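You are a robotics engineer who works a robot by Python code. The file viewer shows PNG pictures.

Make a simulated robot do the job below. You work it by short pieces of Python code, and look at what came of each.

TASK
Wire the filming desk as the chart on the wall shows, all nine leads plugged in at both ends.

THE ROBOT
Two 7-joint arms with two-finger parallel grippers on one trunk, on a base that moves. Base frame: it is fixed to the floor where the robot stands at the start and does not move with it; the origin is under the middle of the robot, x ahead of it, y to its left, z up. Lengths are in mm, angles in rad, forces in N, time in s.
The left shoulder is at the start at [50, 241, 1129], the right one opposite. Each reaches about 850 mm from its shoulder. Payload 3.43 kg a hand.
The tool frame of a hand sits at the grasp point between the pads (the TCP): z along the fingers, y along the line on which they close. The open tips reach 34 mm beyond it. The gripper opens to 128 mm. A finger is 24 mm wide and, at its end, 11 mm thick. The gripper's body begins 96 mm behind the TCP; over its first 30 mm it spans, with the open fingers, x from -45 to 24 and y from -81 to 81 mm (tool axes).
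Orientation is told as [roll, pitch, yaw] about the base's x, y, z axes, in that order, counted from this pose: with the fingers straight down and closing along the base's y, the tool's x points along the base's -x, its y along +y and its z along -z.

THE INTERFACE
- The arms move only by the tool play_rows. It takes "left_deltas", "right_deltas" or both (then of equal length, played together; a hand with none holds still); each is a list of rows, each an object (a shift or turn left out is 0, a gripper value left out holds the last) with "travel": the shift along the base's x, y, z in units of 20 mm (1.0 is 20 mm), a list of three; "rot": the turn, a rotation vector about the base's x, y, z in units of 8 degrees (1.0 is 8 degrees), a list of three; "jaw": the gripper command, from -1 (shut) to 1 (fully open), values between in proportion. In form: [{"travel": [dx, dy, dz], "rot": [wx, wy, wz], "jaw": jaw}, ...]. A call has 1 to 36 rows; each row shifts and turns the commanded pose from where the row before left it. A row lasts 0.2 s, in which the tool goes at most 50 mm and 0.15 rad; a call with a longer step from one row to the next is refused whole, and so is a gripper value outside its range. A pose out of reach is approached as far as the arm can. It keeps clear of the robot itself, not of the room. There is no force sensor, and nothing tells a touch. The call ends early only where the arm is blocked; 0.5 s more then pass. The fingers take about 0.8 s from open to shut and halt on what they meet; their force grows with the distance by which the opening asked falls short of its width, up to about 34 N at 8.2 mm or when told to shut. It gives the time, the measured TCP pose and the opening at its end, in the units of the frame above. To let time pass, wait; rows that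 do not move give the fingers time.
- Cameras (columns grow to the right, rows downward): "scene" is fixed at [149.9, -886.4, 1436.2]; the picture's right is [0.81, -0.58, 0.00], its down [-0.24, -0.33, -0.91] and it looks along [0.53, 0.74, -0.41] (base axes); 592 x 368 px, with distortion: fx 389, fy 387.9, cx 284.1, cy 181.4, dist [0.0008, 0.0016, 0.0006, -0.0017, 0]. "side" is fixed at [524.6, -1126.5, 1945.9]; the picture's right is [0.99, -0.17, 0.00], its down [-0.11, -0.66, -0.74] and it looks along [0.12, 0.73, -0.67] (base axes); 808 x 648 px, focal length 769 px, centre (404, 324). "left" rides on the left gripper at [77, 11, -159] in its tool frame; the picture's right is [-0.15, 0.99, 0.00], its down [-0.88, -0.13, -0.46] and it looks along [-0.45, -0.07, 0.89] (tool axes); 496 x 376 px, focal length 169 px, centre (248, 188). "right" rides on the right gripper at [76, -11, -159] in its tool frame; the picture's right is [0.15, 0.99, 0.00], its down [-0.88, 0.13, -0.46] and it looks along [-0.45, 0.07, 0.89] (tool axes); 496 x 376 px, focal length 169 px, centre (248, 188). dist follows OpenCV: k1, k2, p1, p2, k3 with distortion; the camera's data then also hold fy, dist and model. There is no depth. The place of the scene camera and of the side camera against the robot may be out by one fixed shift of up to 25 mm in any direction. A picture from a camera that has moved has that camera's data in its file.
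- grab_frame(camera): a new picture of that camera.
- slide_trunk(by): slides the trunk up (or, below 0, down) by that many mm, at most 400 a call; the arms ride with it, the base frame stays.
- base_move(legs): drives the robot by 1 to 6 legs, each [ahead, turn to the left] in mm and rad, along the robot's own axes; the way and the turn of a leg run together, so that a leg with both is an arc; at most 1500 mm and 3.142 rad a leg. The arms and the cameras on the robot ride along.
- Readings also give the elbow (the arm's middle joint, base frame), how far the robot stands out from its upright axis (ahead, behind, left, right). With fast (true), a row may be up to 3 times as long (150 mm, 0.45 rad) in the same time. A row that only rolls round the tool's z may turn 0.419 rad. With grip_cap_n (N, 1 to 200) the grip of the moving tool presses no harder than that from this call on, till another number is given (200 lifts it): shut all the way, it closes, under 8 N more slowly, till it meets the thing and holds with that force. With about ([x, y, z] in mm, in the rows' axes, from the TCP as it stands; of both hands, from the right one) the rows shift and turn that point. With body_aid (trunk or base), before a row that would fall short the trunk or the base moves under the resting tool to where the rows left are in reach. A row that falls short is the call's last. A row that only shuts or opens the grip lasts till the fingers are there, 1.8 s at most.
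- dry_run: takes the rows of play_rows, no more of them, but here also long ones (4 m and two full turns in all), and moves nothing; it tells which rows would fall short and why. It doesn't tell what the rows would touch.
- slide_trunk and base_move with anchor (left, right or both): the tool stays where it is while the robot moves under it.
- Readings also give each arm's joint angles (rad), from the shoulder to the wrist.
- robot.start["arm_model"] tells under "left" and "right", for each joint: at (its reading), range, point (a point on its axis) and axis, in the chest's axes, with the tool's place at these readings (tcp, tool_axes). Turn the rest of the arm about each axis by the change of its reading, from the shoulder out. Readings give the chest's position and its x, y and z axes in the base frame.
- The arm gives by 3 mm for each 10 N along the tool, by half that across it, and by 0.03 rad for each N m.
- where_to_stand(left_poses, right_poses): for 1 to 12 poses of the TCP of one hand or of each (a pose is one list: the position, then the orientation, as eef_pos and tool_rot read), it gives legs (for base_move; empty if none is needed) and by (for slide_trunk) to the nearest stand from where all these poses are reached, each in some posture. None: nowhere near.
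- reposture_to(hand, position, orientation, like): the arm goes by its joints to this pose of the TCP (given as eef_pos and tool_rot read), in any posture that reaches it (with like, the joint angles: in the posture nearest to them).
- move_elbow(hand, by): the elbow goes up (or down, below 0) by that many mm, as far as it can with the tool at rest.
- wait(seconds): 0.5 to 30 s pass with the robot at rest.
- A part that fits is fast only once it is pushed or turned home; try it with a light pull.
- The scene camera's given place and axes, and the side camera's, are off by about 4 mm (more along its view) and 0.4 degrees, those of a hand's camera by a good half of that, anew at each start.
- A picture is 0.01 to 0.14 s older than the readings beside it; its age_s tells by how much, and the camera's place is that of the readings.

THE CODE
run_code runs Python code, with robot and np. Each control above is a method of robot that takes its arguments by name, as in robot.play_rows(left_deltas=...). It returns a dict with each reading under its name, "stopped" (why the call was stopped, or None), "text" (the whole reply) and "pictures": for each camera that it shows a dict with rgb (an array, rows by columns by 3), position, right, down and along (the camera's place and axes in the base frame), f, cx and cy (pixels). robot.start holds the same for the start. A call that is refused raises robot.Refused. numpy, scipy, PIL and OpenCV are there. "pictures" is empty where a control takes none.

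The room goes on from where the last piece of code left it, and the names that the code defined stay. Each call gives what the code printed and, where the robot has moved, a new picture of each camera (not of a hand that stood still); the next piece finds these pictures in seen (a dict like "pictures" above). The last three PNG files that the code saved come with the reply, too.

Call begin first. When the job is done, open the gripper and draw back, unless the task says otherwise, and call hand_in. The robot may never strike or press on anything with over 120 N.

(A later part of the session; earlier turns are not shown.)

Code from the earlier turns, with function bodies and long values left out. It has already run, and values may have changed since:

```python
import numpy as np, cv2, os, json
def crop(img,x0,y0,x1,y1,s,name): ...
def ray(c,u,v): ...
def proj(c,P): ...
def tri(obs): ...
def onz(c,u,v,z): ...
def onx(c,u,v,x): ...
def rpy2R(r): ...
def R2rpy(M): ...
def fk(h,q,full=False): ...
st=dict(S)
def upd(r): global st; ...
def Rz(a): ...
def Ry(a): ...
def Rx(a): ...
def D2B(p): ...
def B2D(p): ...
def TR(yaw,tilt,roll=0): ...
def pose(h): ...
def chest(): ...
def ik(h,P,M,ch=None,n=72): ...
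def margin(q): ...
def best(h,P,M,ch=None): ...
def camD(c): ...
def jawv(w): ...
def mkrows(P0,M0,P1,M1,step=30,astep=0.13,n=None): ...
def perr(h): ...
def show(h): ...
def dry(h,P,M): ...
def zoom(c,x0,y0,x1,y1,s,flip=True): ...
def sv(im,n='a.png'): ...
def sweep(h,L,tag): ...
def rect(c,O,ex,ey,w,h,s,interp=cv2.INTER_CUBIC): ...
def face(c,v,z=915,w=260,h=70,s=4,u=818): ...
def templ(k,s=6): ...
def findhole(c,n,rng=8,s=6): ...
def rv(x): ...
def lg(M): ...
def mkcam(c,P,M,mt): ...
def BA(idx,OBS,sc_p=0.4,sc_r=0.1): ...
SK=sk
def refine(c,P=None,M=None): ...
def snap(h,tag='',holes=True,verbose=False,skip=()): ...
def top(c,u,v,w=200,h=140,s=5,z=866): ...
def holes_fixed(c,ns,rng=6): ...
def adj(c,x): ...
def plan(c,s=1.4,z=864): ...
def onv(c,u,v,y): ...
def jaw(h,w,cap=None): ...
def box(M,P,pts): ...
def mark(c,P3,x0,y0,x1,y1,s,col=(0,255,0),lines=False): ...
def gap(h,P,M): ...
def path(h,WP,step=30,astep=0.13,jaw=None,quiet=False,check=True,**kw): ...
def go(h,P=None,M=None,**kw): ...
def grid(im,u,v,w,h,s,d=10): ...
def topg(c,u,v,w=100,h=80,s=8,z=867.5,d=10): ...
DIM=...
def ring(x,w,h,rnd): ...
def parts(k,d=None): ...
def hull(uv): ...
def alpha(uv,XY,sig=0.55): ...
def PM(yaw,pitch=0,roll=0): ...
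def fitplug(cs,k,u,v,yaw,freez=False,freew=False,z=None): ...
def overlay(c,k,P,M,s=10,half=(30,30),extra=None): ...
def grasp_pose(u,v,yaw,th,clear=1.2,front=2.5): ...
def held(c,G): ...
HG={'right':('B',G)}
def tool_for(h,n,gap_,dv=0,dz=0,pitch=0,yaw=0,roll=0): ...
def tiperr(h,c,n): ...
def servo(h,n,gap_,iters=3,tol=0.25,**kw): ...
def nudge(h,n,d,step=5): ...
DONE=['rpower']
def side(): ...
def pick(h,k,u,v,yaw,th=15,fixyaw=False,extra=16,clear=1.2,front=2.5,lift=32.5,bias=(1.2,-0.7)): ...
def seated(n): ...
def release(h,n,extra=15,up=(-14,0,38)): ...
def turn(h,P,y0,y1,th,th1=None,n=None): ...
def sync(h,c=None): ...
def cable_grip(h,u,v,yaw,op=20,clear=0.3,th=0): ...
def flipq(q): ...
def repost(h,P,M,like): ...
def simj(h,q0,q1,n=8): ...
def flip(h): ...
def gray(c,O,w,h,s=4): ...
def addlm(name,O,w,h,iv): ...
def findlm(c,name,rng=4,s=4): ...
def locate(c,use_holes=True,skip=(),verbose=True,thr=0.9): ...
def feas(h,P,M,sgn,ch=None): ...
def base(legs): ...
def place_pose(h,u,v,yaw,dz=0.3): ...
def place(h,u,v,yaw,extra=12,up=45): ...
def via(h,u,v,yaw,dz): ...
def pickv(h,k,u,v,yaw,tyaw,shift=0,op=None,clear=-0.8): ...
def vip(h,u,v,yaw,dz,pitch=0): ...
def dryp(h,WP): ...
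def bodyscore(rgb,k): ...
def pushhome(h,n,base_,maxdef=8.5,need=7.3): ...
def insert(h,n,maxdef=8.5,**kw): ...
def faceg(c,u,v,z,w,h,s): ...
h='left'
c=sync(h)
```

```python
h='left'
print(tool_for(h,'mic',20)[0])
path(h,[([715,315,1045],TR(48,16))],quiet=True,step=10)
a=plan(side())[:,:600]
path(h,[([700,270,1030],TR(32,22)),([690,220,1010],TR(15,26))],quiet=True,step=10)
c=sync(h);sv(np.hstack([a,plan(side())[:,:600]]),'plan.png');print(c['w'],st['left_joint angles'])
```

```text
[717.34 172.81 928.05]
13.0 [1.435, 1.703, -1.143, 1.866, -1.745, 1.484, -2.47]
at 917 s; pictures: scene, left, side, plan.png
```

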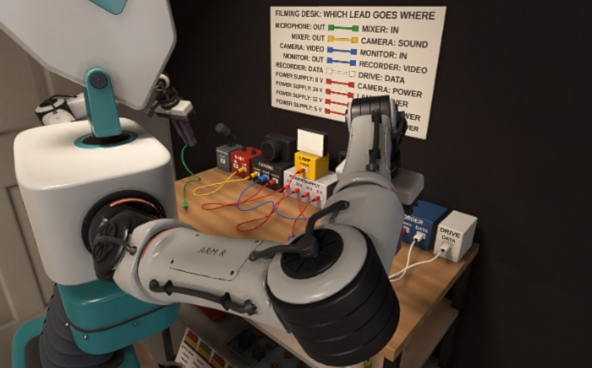

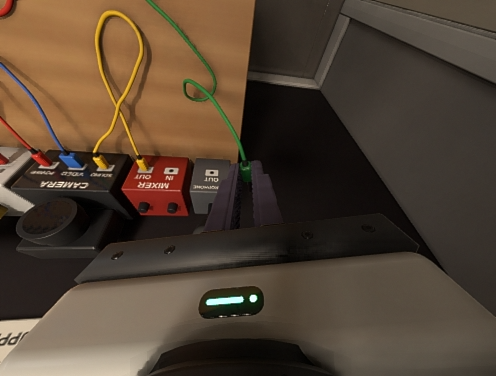

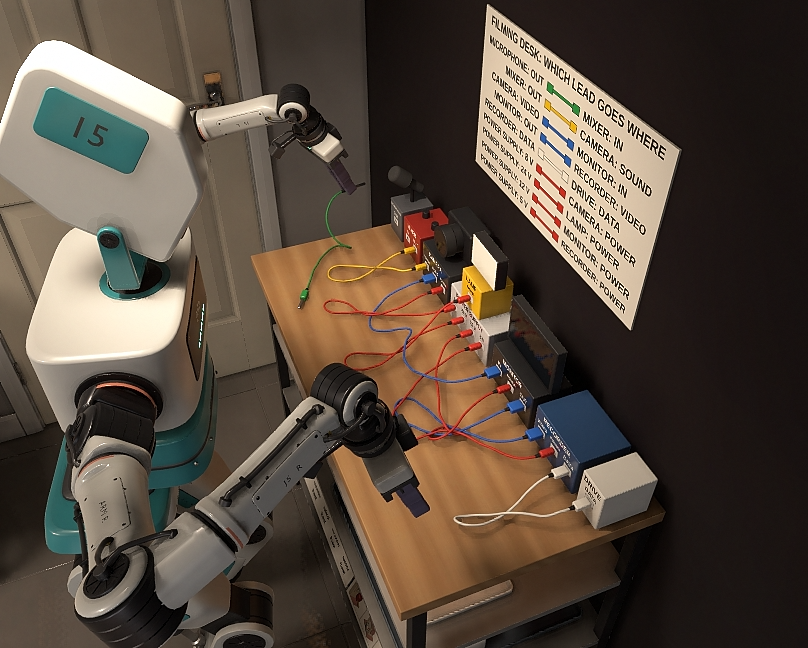

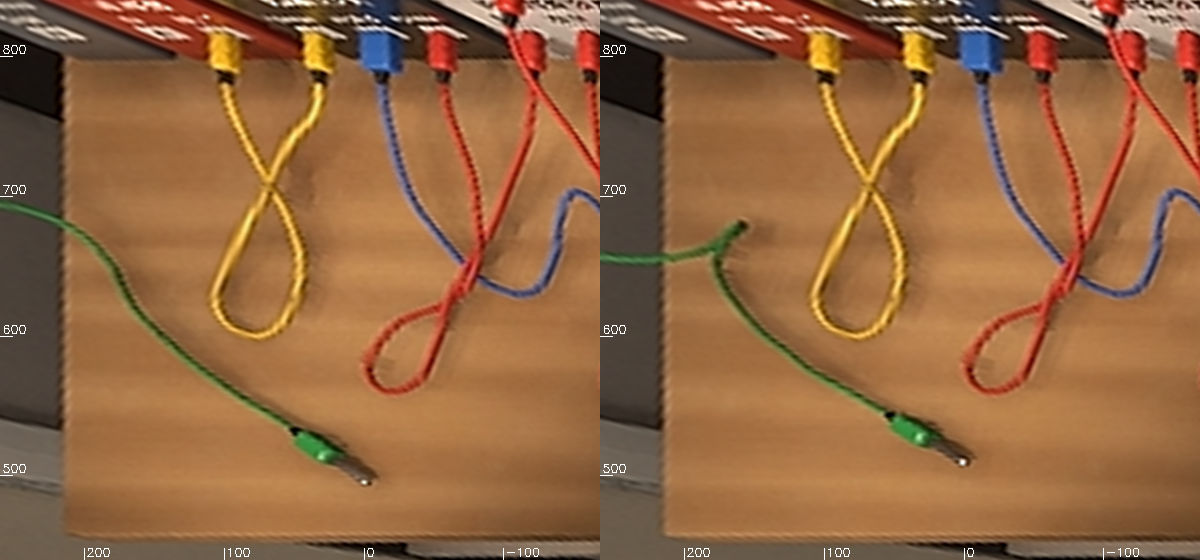

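```python
h='left'
P,M=tool_for(h,'mic',20)
print(dryp(h,[(P+[-18,8,35],M),(P,M),tool_for(h,'mic',-38)]))
path(h,[(P+[-18,8,35],M),(P+[-4,0,0],M)],quiet=True,step=10)
c=sync(h);print(tiperr(h,c,'mic'),c['nh'],st['left_joint angles'])
sv(np.hstack([overlay(v,'J',*held(c,HG[h][1]),s=8,half=(40,40)) for v in (c,side())]),'d.png');sv(plan(side()),'plan.png')
```

```text
every row is in reach
(array([-24.5 ,   1.03,   1.36]), array([-0.19,  0.15,  0.19])) 6 [1.299, 1.676, -1.29, 1.909, -1.792, 1.145, -2.595]
at 920 s; pictures: scene, left, side, d.png, plan.png
```

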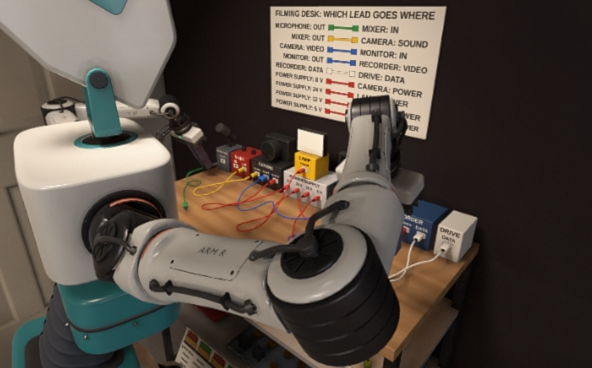

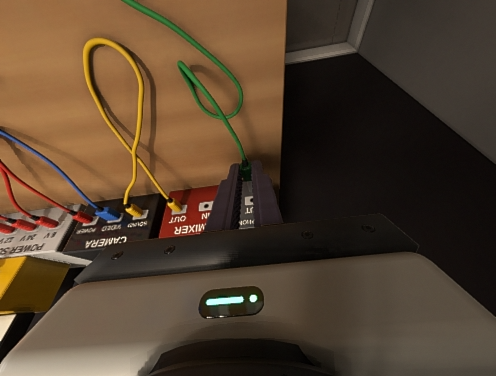

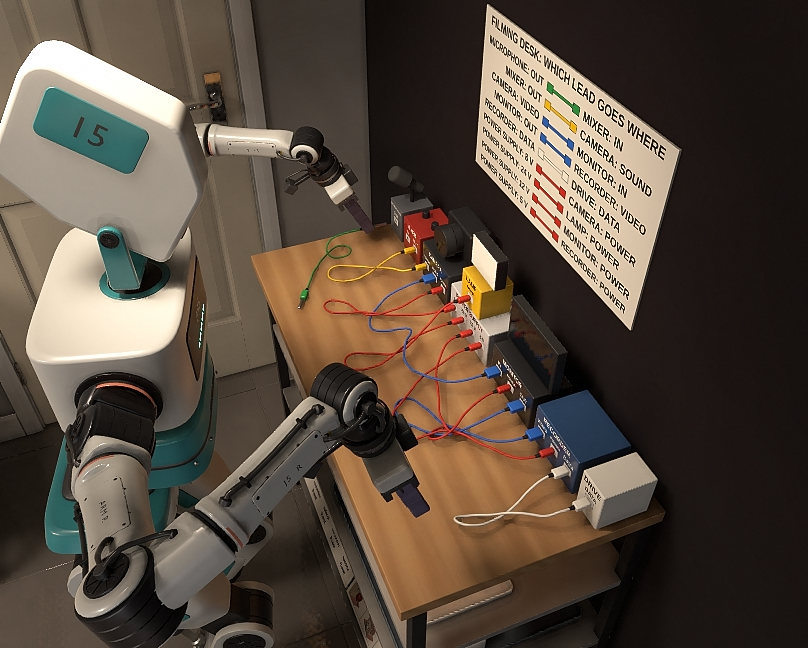

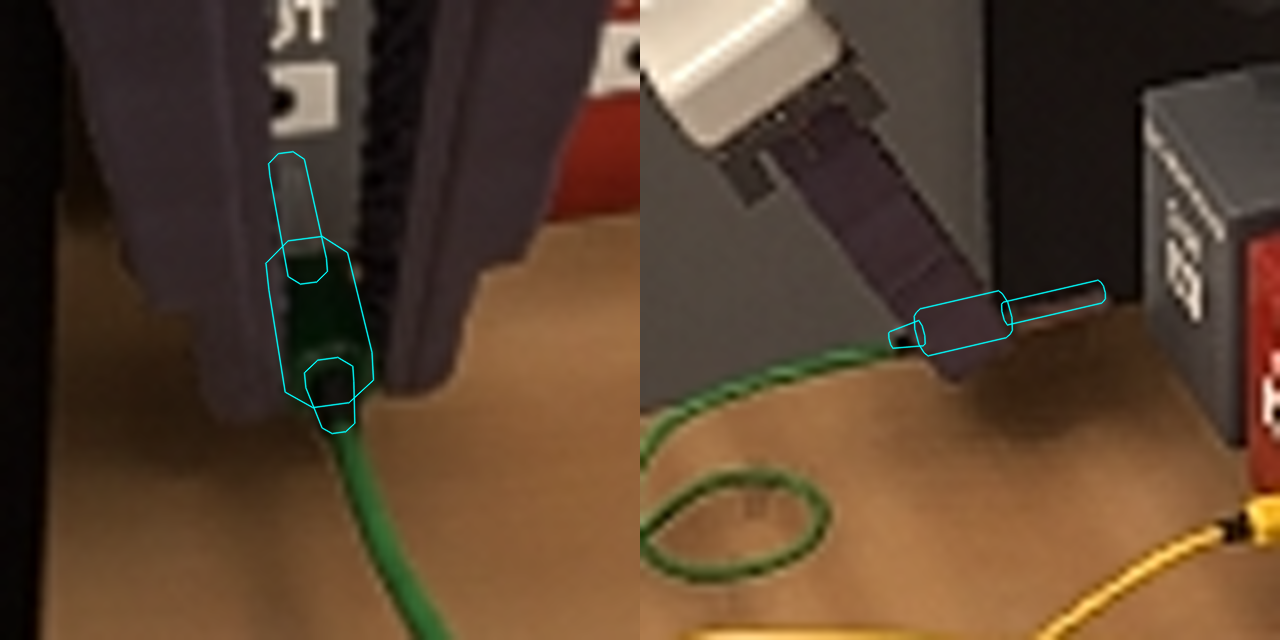

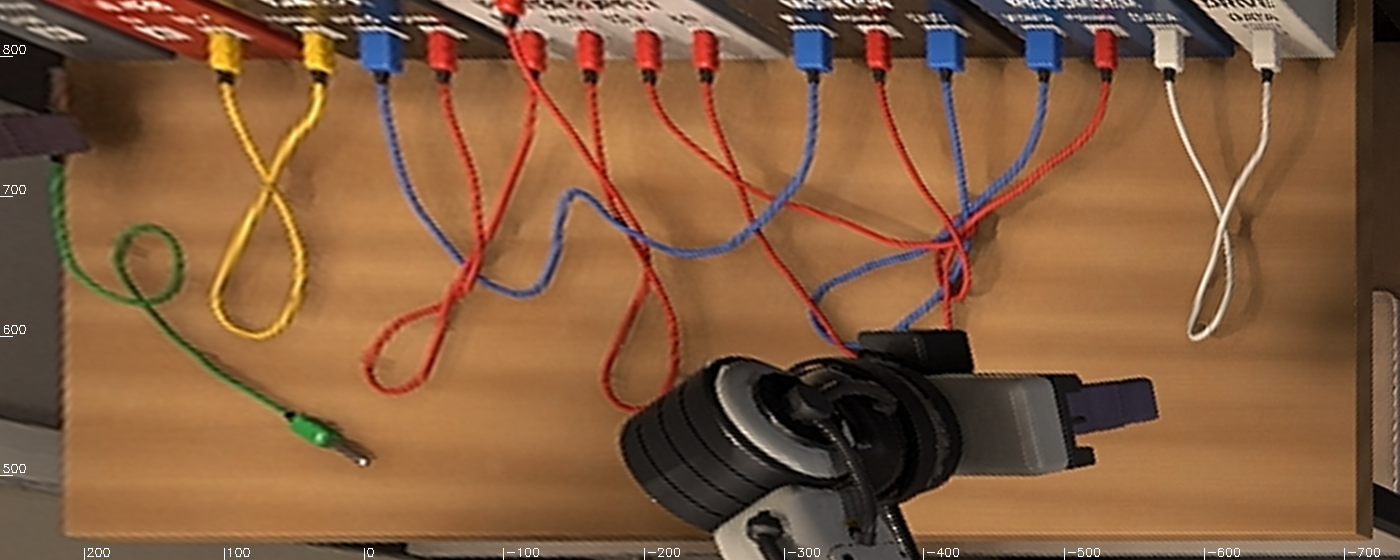

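```python
def gain(c,g,n=1,get=None):
    d=dict(c);im=c['rgb'].astype(float)
    if get:
        im=np.mean([im]+[get()['rgb'].astype(float) for i in range(n-1)],0)
    d['rgb']=np.clip(255*(im/255*g)**0.8,0,255).astype(np.uint8);return d
s_=gain(side(),2.6,6,side);c_=gain(c,2.6)
Ph,Mh=held(c,HG[h][1])
ims=[overlay(v,'J',Ph,Mh,s=12,half=(26,26)) for v in (c_,s_)]
raw=[overlay(v,'J',Ph,Mh,s=12,half=(26,26)) for v in (c_,s_)]
def rawcrop(v,P,s=12,half=(26,26)):
    x,y=proj(v,np.array([P]))[0];x0,y0=int(x)-half[0],int(y)-half[1]
    return cv2.resize(v['rgb'][y0:y0+2*half[1],x0:x0+2*half[0]],None,fx=s,fy=s,interpolation=cv2.INTER_CUBIC)
sv(np.vstack([np.hstack(ims),np.hstack([rawcrop(c_,Ph)[::-1,::-1],rawcrop(s_,Ph)])]),'d.png')
```

```text
at 920 s; pictures: d.png
```

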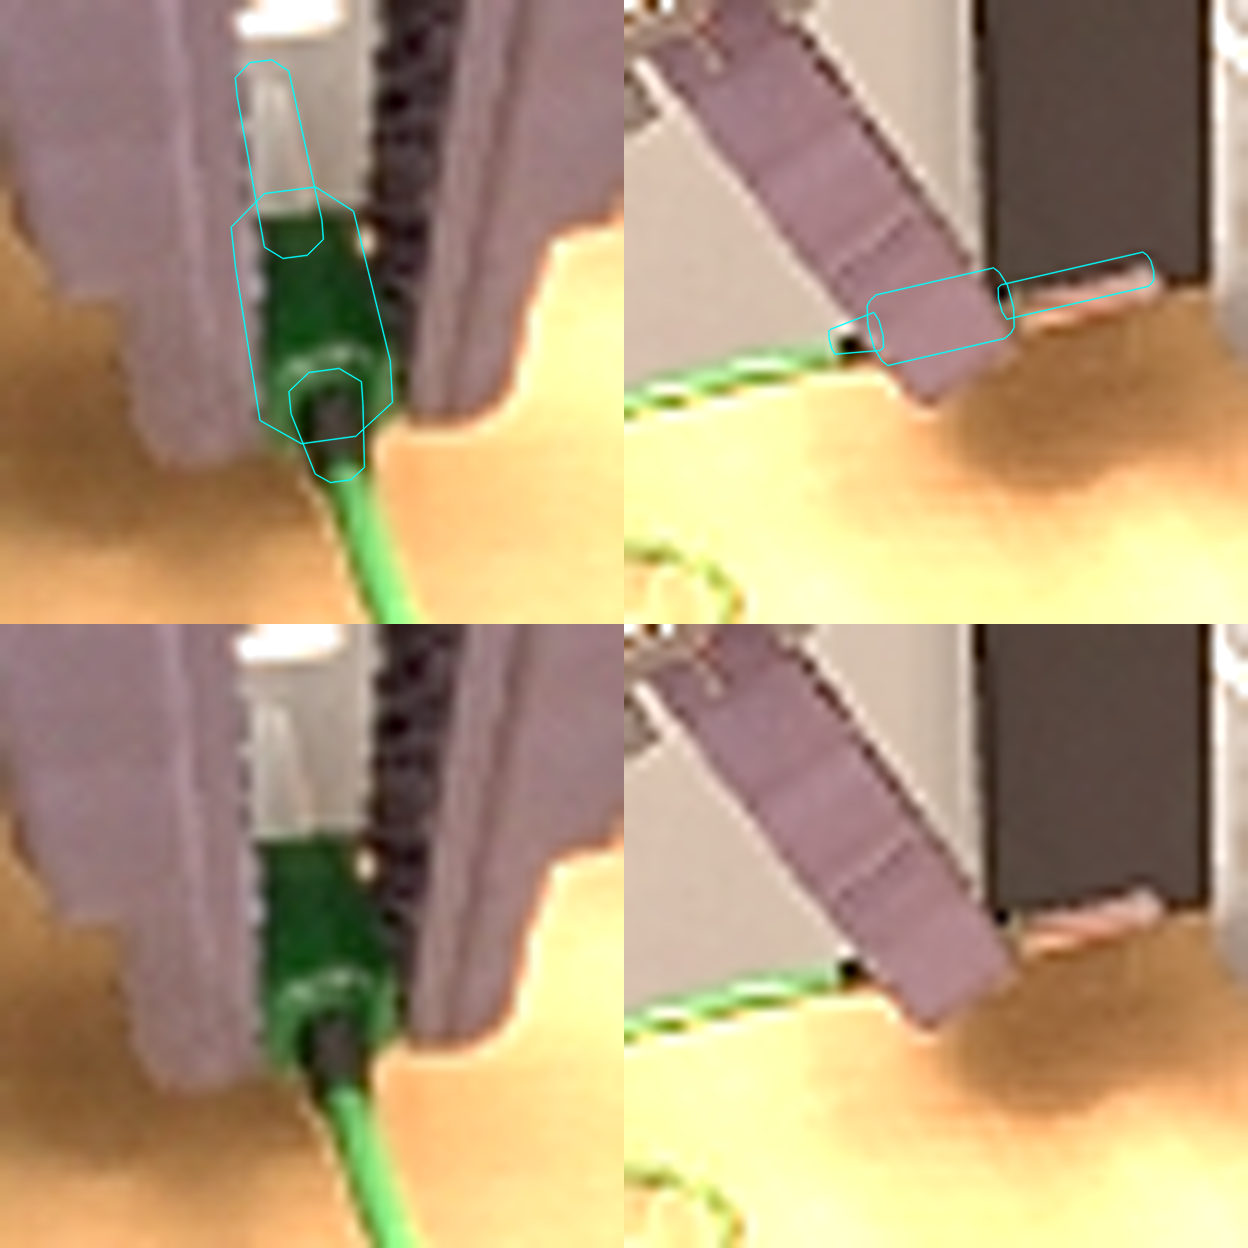

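```python
h='left'
k,G=HG[h];HG[h]=(k,(G[0]+G[1]@np.array([0.3,0,-1.7]),G[1]))
go(h,*tool_for(h,'mic',4),step=8,quiet=True);c=sync(h,snap(h,skip=('mic',)));print(tiperr(h,c,'mic'),c['nh'])
s_=gain(side(),2.0,4,side);c_=gain(c,2.0)
Ph,Mh=held(c,HG[h][1]);T=Ph+Mh[:,0]*30
def ovl(v,k,P,M,ctr,s=12,half=(26,26),extra=None):
    uv0=proj(v,ctr).astype(int);x0,y0=uv0-half
    im=cv2.resize(v['rgb'][y0:y0+2*half[1],x0:x0+2*half[0]],None,fx=s,fy=s,interpolation=cv2.INTER_CUBIC);im0=im.copy()
    for pa in parts(k):
        hh=(hull(proj(v,box(M,P,pa)))-[x0,y0])*s;cv2.polylines(im,[np.round(hh*16).astype(np.int32)],True,(0,255,255),1,cv2.LINE_AA,4)
    if extra is not None:
        for p in (proj(v,extra).reshape(-1,2)-[x0,y0])*s: cv2.circle(im,(int(p[0]),int(p[1])),2,(0,255,0),-1)
    f=(lambda a:a[::-1,::-1]) if v.get('cam') in('left','right') else (lambda a:a)
    return np.vstack([f(im),f(im0)])
sv(np.hstack([ovl(v,'J',Ph,Mh,T,extra=SK['mic']) for v in (c_,s_)]),'d.png')
```

```text
(array([-3.33, -0.99, -0.39]), array([-0.21,  0.11,  0.22])) 7
at 921 s; pictures: scene, left, side, d.png
```

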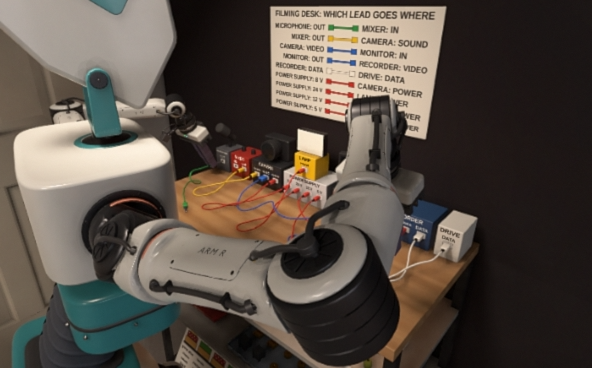

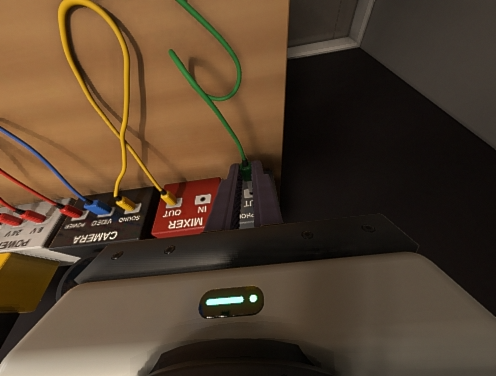

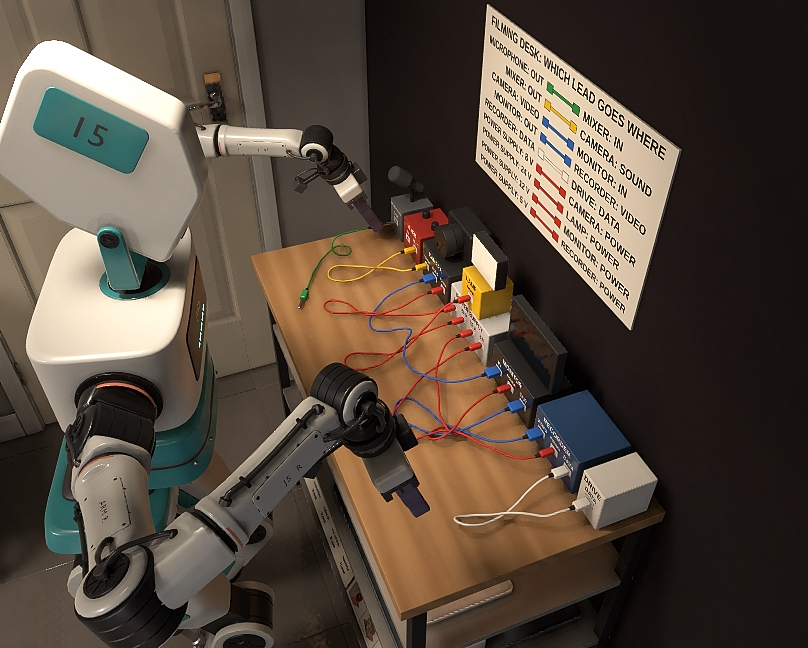

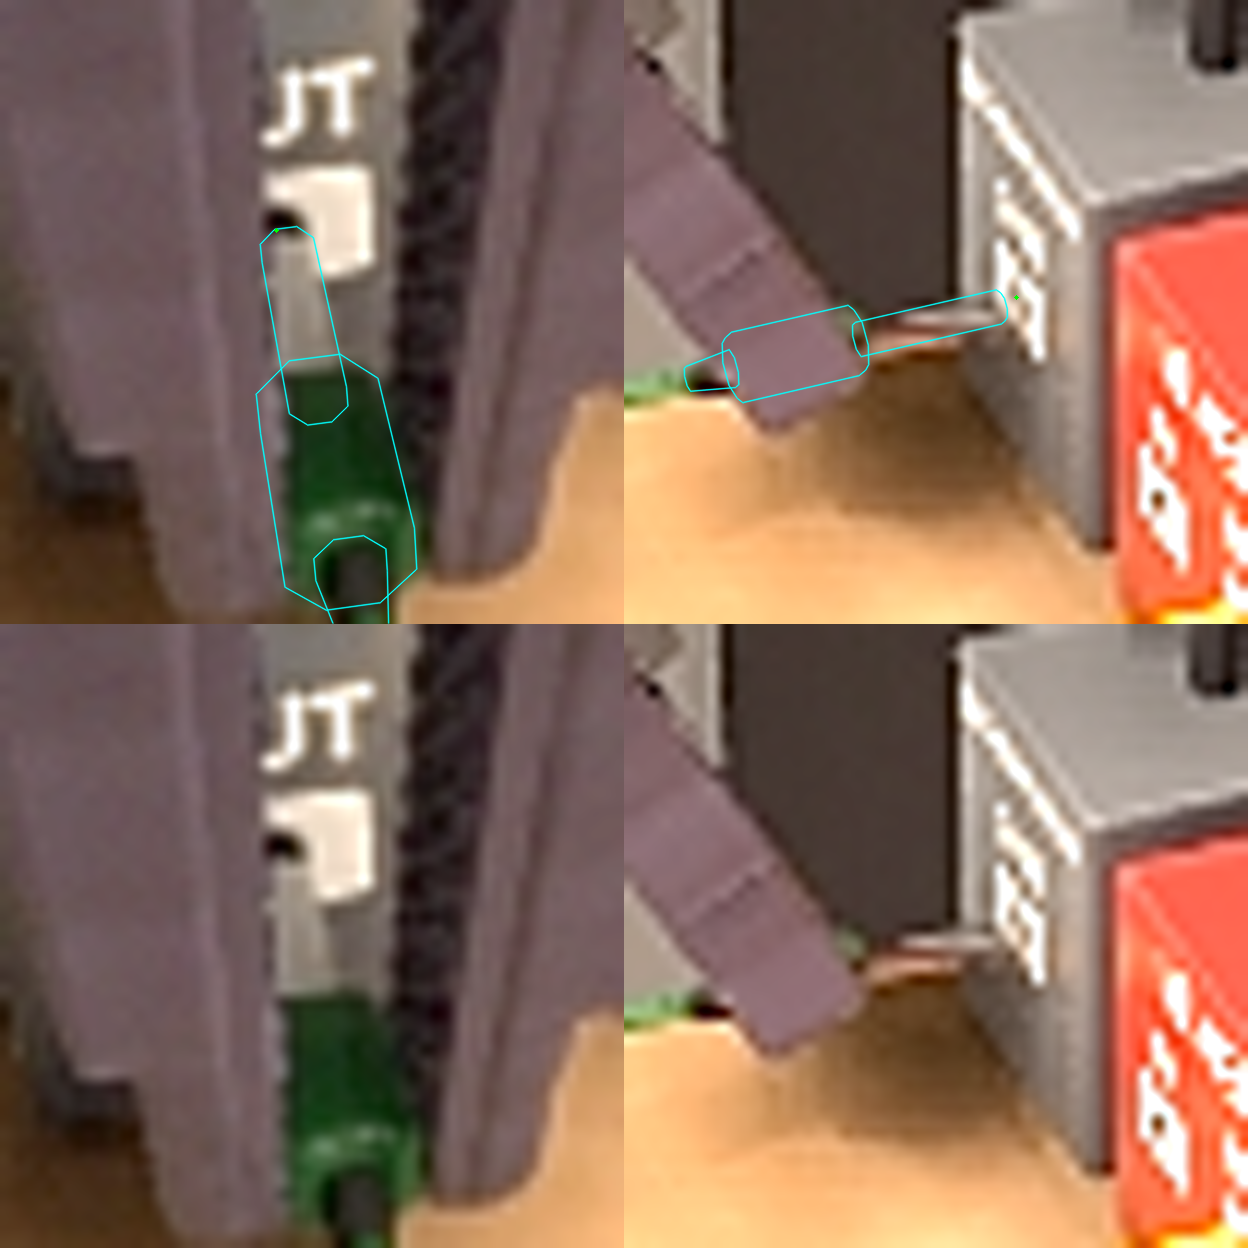

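```python
h='left'
home,c=insert(h,'mic',dz=0.4)
sv(np.hstack([overlay(gain(v,1.8),'J',*seated('mic'),s=8,half=(35,35)) for v in (c,side())]),'d.png')
```

```text
start [-6.48  0.12  0.71] [ 0.3  -0.28 -0.07] 6
pre [-3.49  0.02  0.41] base [-0.07 -0.16  0.63]
-1.2,0.6,0.0|-0.1 1.0,-0.5,-0.0|-0.3 3.2,0.2,0.2|-0.5 5.9,0.1,0.3|0.3 9.7,0.0,0.5|0.0 11.9,-0.0,0.5|1.2 15.8,0.1,0.4|0.8 17.6,0.0,0.3|2.4 19.0,0.1,0.3|4.5 19.3,0.1,0.3|6.1 20.2,0.3,0.3|6.5 22.9,0.3,0.2|5.2 24.5,0.2,0.1|5.1 25.9,0.3,0.1|5.1 27.4,0.3,-0.0|4.9 29.5,0.3,-0.1|4.9 30.1,0.4,0.0|6.2 30.3,0.3,-0.1|7.4 ypr [ 0.08 -1.23 -0.06] w 13.0 HOME
pull [30.31  0.31 -0.02] [ 1.41 -0.11 -0.68]
at 932 s; pictures: scene, left, side, d.png
```

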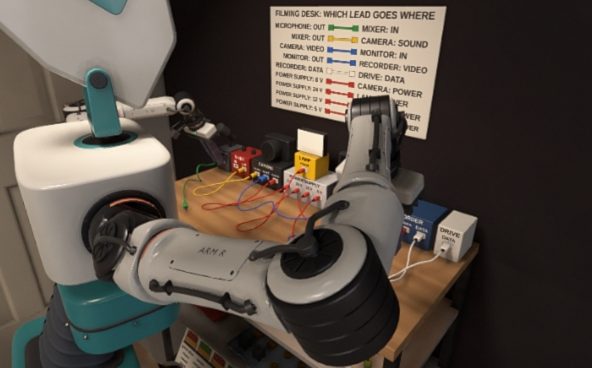

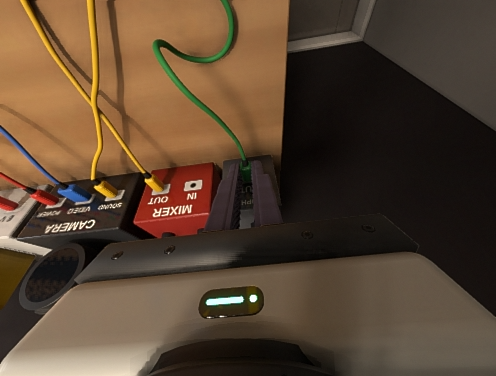

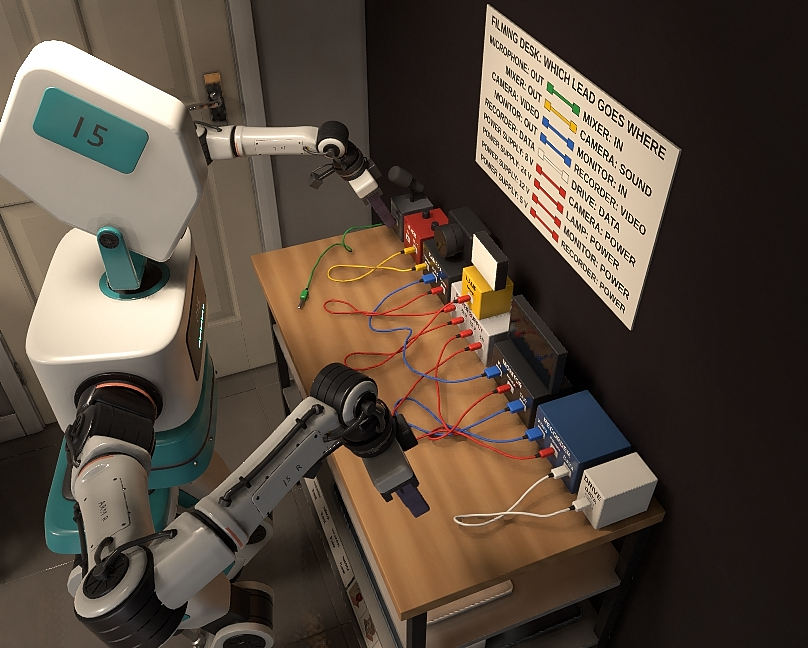

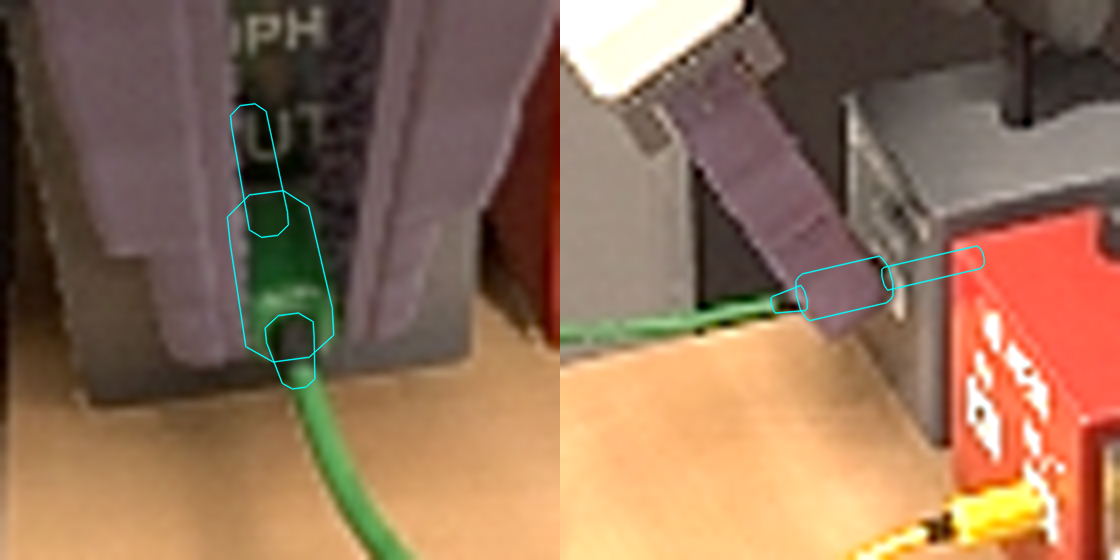

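```python
h='left'
release(h,'mic',extra=16,up=(-26,0,36))
path(h,[([660,150,1000],TR(10,22)),([600,90,1020],TR(20,12))],jaw=100,quiet=True);c=sync(h)
x=fitplug(c,'J',530,36,-122);print(x,c['nh'])
sv(topg(c,630,100,280,340,3,865,20),'b.png');sv(plan(side()),'plan.png');print(DONE)
```

```text
[ 531.35   31.97 -121.26  868.5    13.  ] 0
['rpower', '5V', 'rvideo', 'mout', '24V', '12V', 'lamp', 'mpower', 'min', 'cvideo', 'rdata', 'ddata', 'mixout', 'csound', '8V', 'cpower', 'mic']
at 936 s; pictures: scene, left, side, seat.png, b.png, plan.png
```

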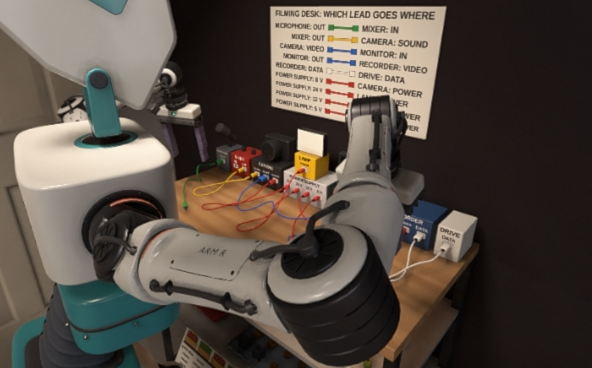

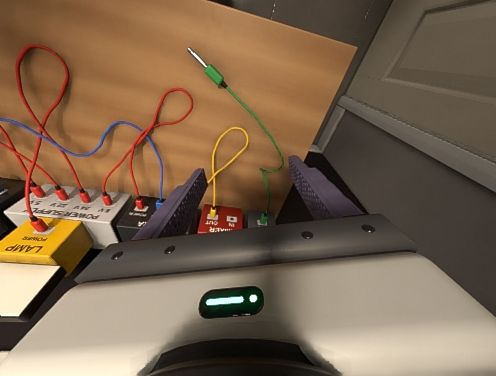

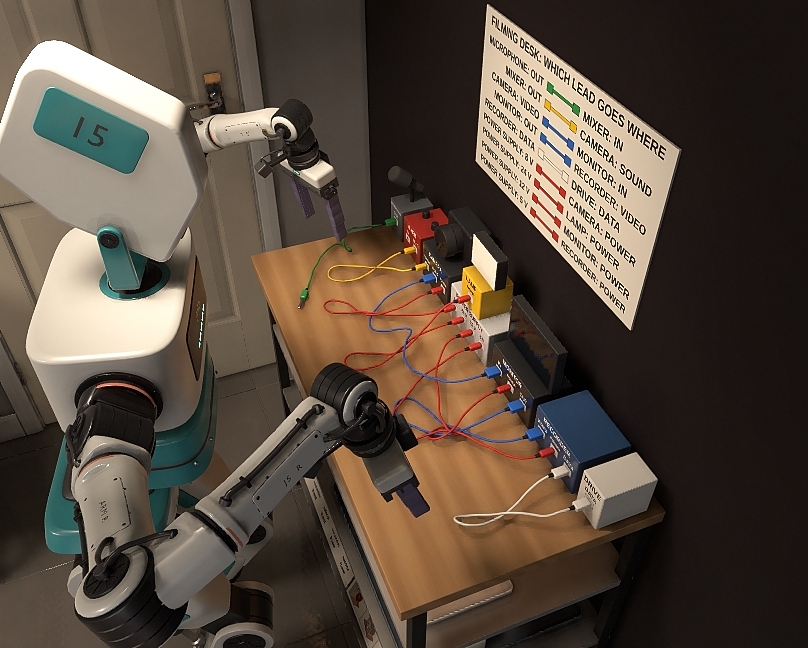

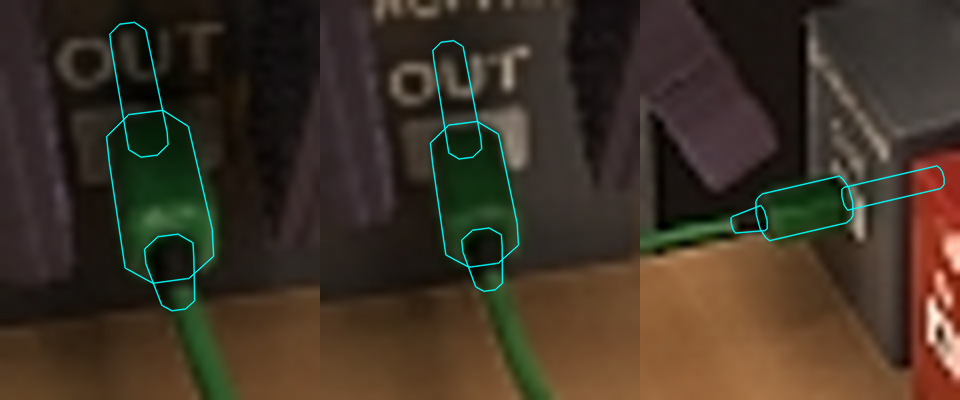

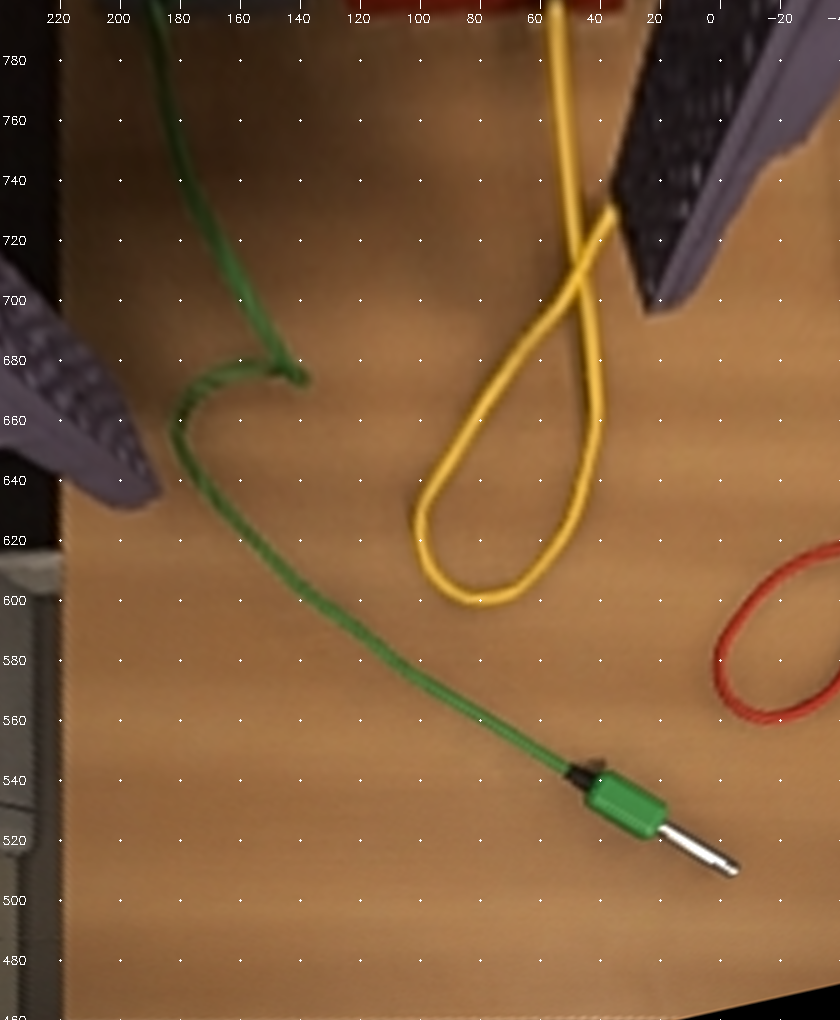

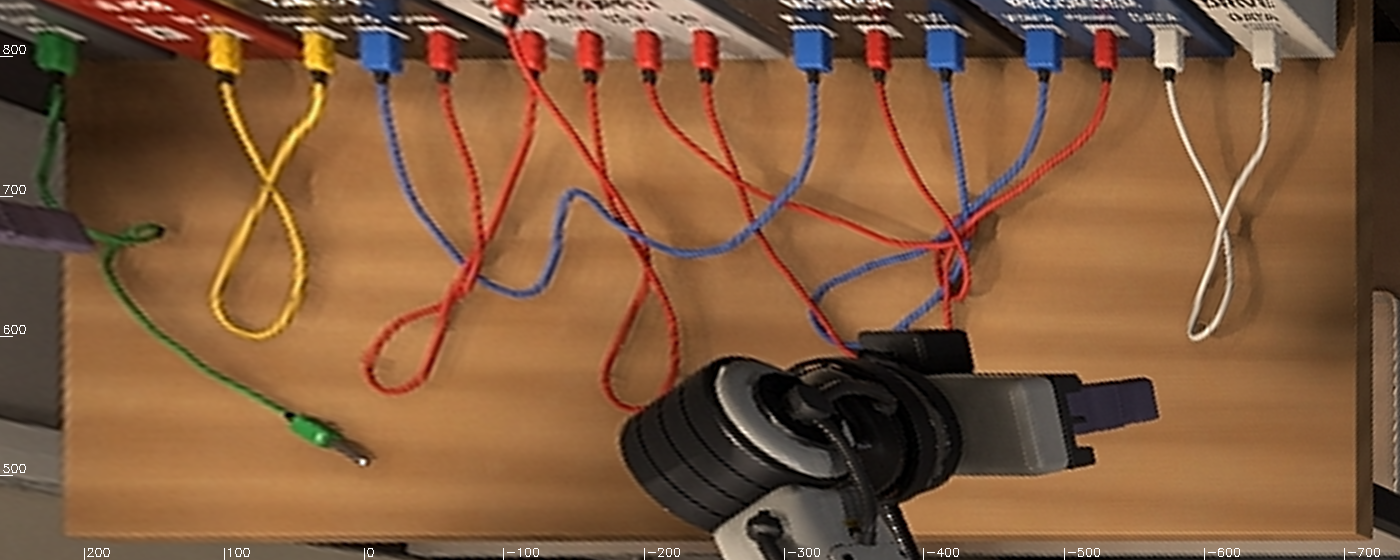

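```python
h='left'
jaw(h,46)
flip(h)
c=sync(h)
P,M=grasp_pose(531.3,32,-121,28,-0.3,1.5)
print(dryp(h,turn(h,[560,50,1000],0,-121,20,28)+[(P+[0,0,40],M),(P,M),(P+[0,0,40],M)]))
print(dryp(h,[([560,50,1000],TR(-60,28)),(P+[0,0,40],M),([570,50,980],TR(-70,28)),([620,70,990],TR(-30,28)),([690,100,970],TR(0,28)),([710,100,930],TR(0,28)),([776,100,930],TR(0,28))]))
print(feas(h,P,M,-1),feas(h,np.array([768,100,930.]),TR(0,28),-1))
```

```text
left P [ 559.7    64.85 1059.6 ] err [-0.3   0.85 -0.4 ] [ 0.22 -0.05 -0.04] w 45.8 q [ 1.61  1.61 -0.96  2.35  1.73 -1.84  0.98] m 0.16
every row is in reach
every row is in reach
0.53(q7 -1.6) 0.71(q7 0.7)
at 944 s; pictures: scene, left, side
```

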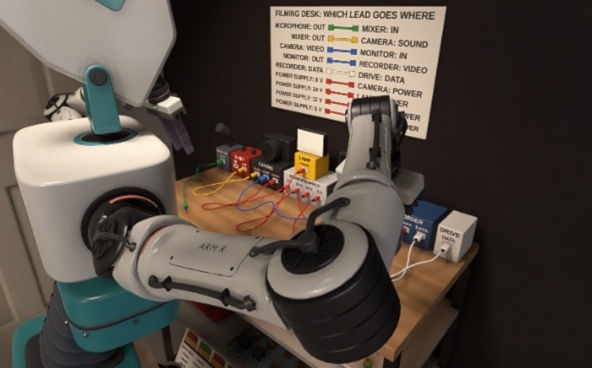

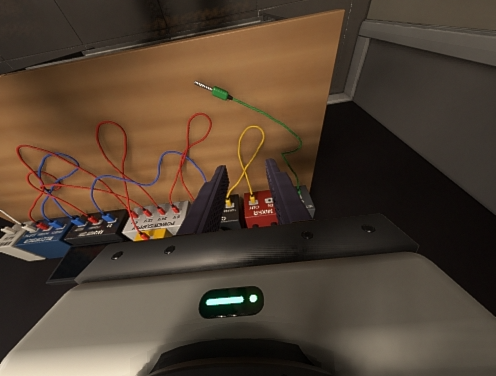

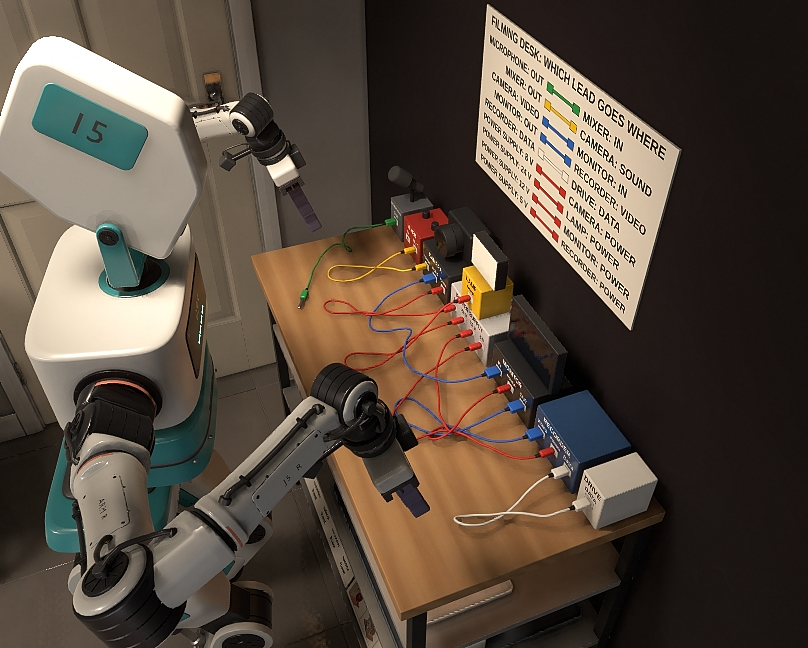

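```python
h='left'
P,M=grasp_pose(531.3,32,-121,28,-0.3,1.5)
path(h,turn(h,[560,50,1000],0,-121,20,28)+[(P+[0,0,32],M)],quiet=True)
c=sync(h);x=fitplug(c,'J',531.3,32,-121);print(x,c['nh'],st['left_joint angles'])
s_=side();print(fitplug(s_,'J',531.3,32,-121))
sv(np.hstack([overlay(v,'J',np.r_[x[:2],x[3]],PM(x[2]),s=8,half=(40,40)) for v in (c,s_)]),'d.png')
```

```text
[ 531.92   36.03 -122.11  868.5    13.  ] 0 [1.321, 1.635, -1.316, 1.988, 2.073, -1.543, -1.508]
[ 530.3    30.9  -120.16  868.5    13.  ]
at 949 s; pictures: scene, left, side, d.png
```

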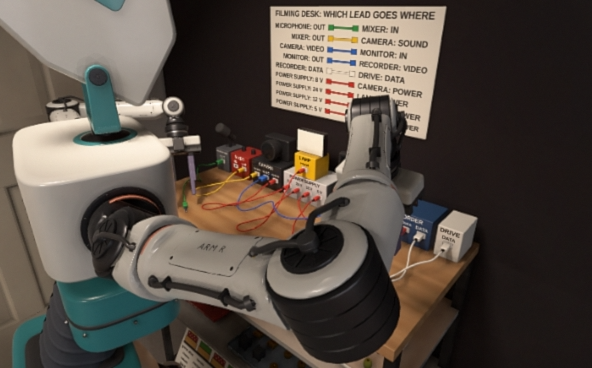

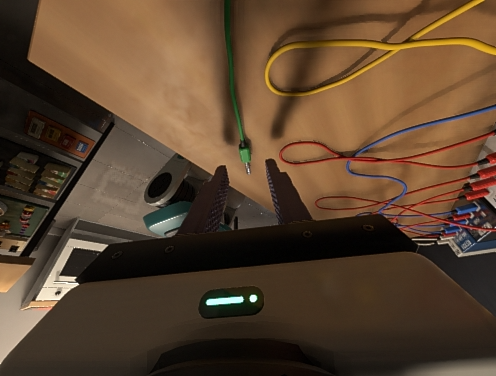

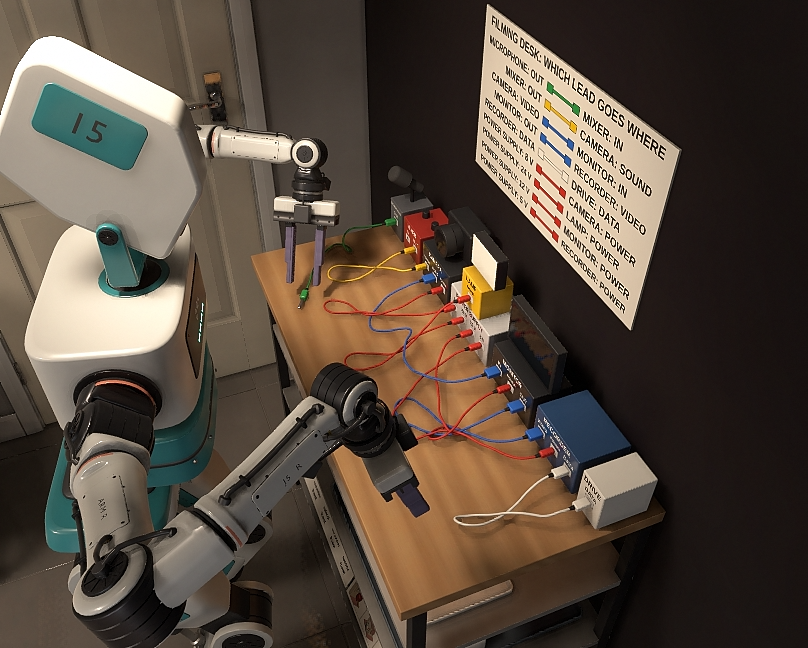

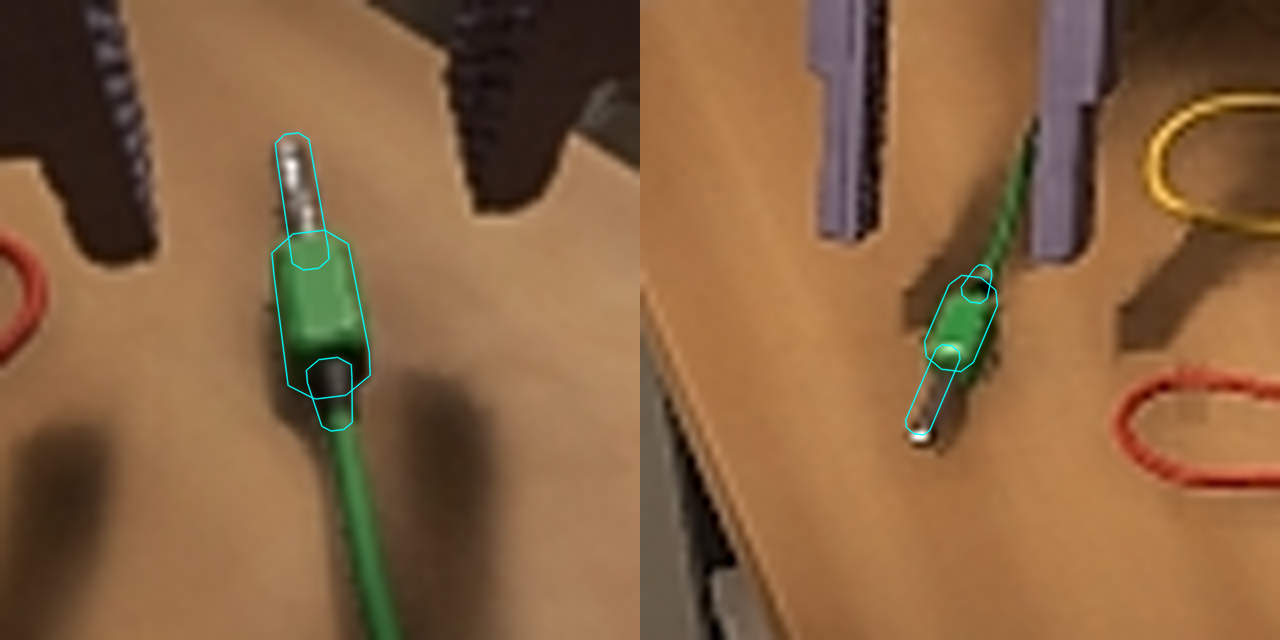

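```python
h='left'
e=pick(h,'J',531.9,36,-121.5,th=28,extra=16,clear=-1.3,front=0.5,bias=(2.4,-2.4))
```

```text
fit [ 532.97   35.12 -122.06] guess 531.9 36 -121.5
at grasp err [-0.85  0.11  0.65]
width 12.8
G [ 0.4  -0.35 34.93]
at 953 s; pictures: scene, left, side, pick.png
```

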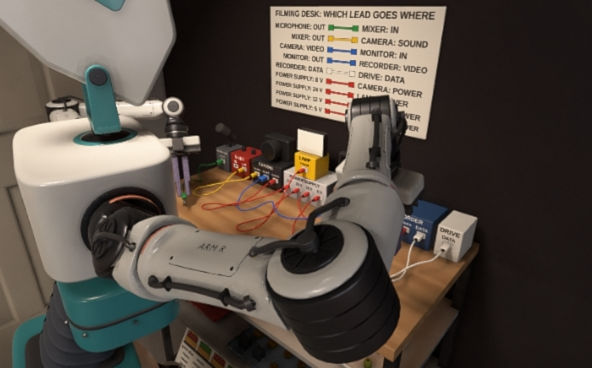

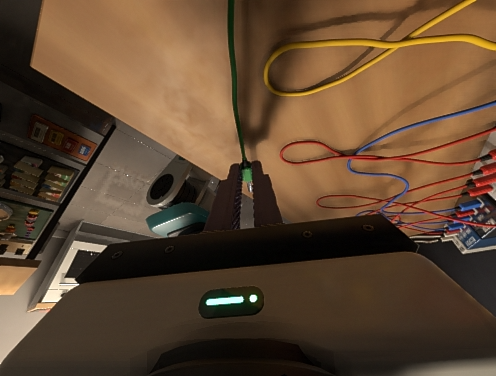

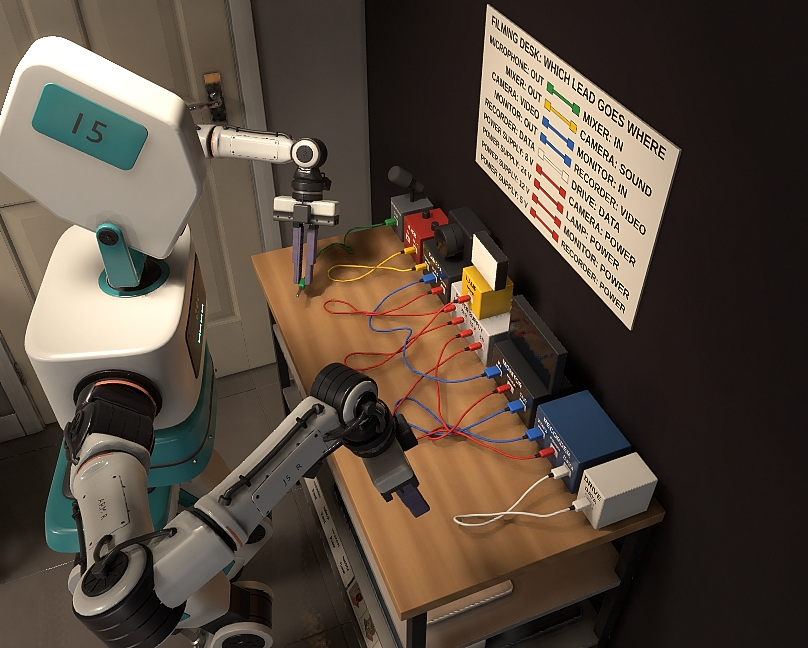

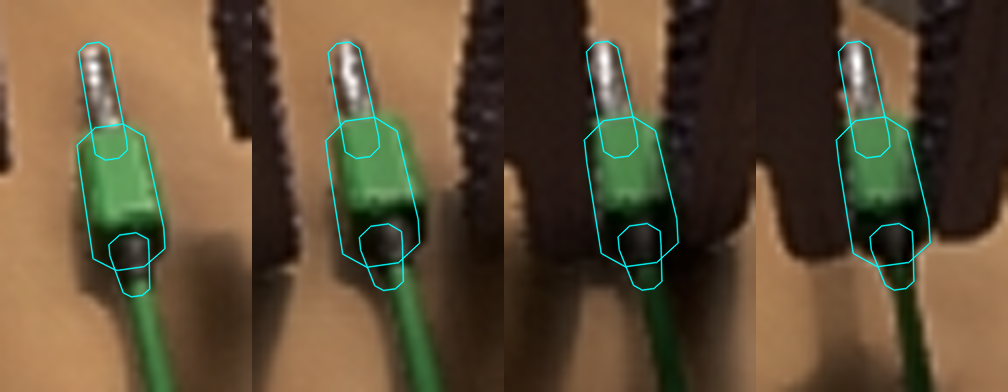

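```python
h='left'
P,M=tool_for(h,'mixin',18)
path(h,[([548,42,962],TR(-105,28)),([572,48,982],TR(-70,28)),([615,72,988],TR(-32,28)),([680,100,975],TR(0,28))],quiet=True,step=14)
a=plan(side())[:,:600]
path(h,[(P+[-12,0,20],M),(P,M)],quiet=True,step=10)
c=sync(h);print(tiperr(h,c,'mixin'),c['nh'],st['left_joint angles'])
s_=gain(side(),1.6,4,side);c_=gain(c,1.6)
Ph,Mh=held(c,HG[h][1]);T=Ph+Mh[:,0]*18
sv(np.hstack([ovl(v,'J',Ph,Mh,T,extra=SK['mixin']) for v in (c_,s_)]),'d.png');sv(np.hstack([a,plan(side())[:,:600]]),'plan.png')
```

```text
(array([-17.55,  -1.92,   0.51]), array([-0.18,  0.08,  0.19])) 7 [1.129, 1.513, -1.089, 2.0, 1.225, -1.262, 0.78]
at 959 s; pictures: scene, left, side, d.png, plan.png
```

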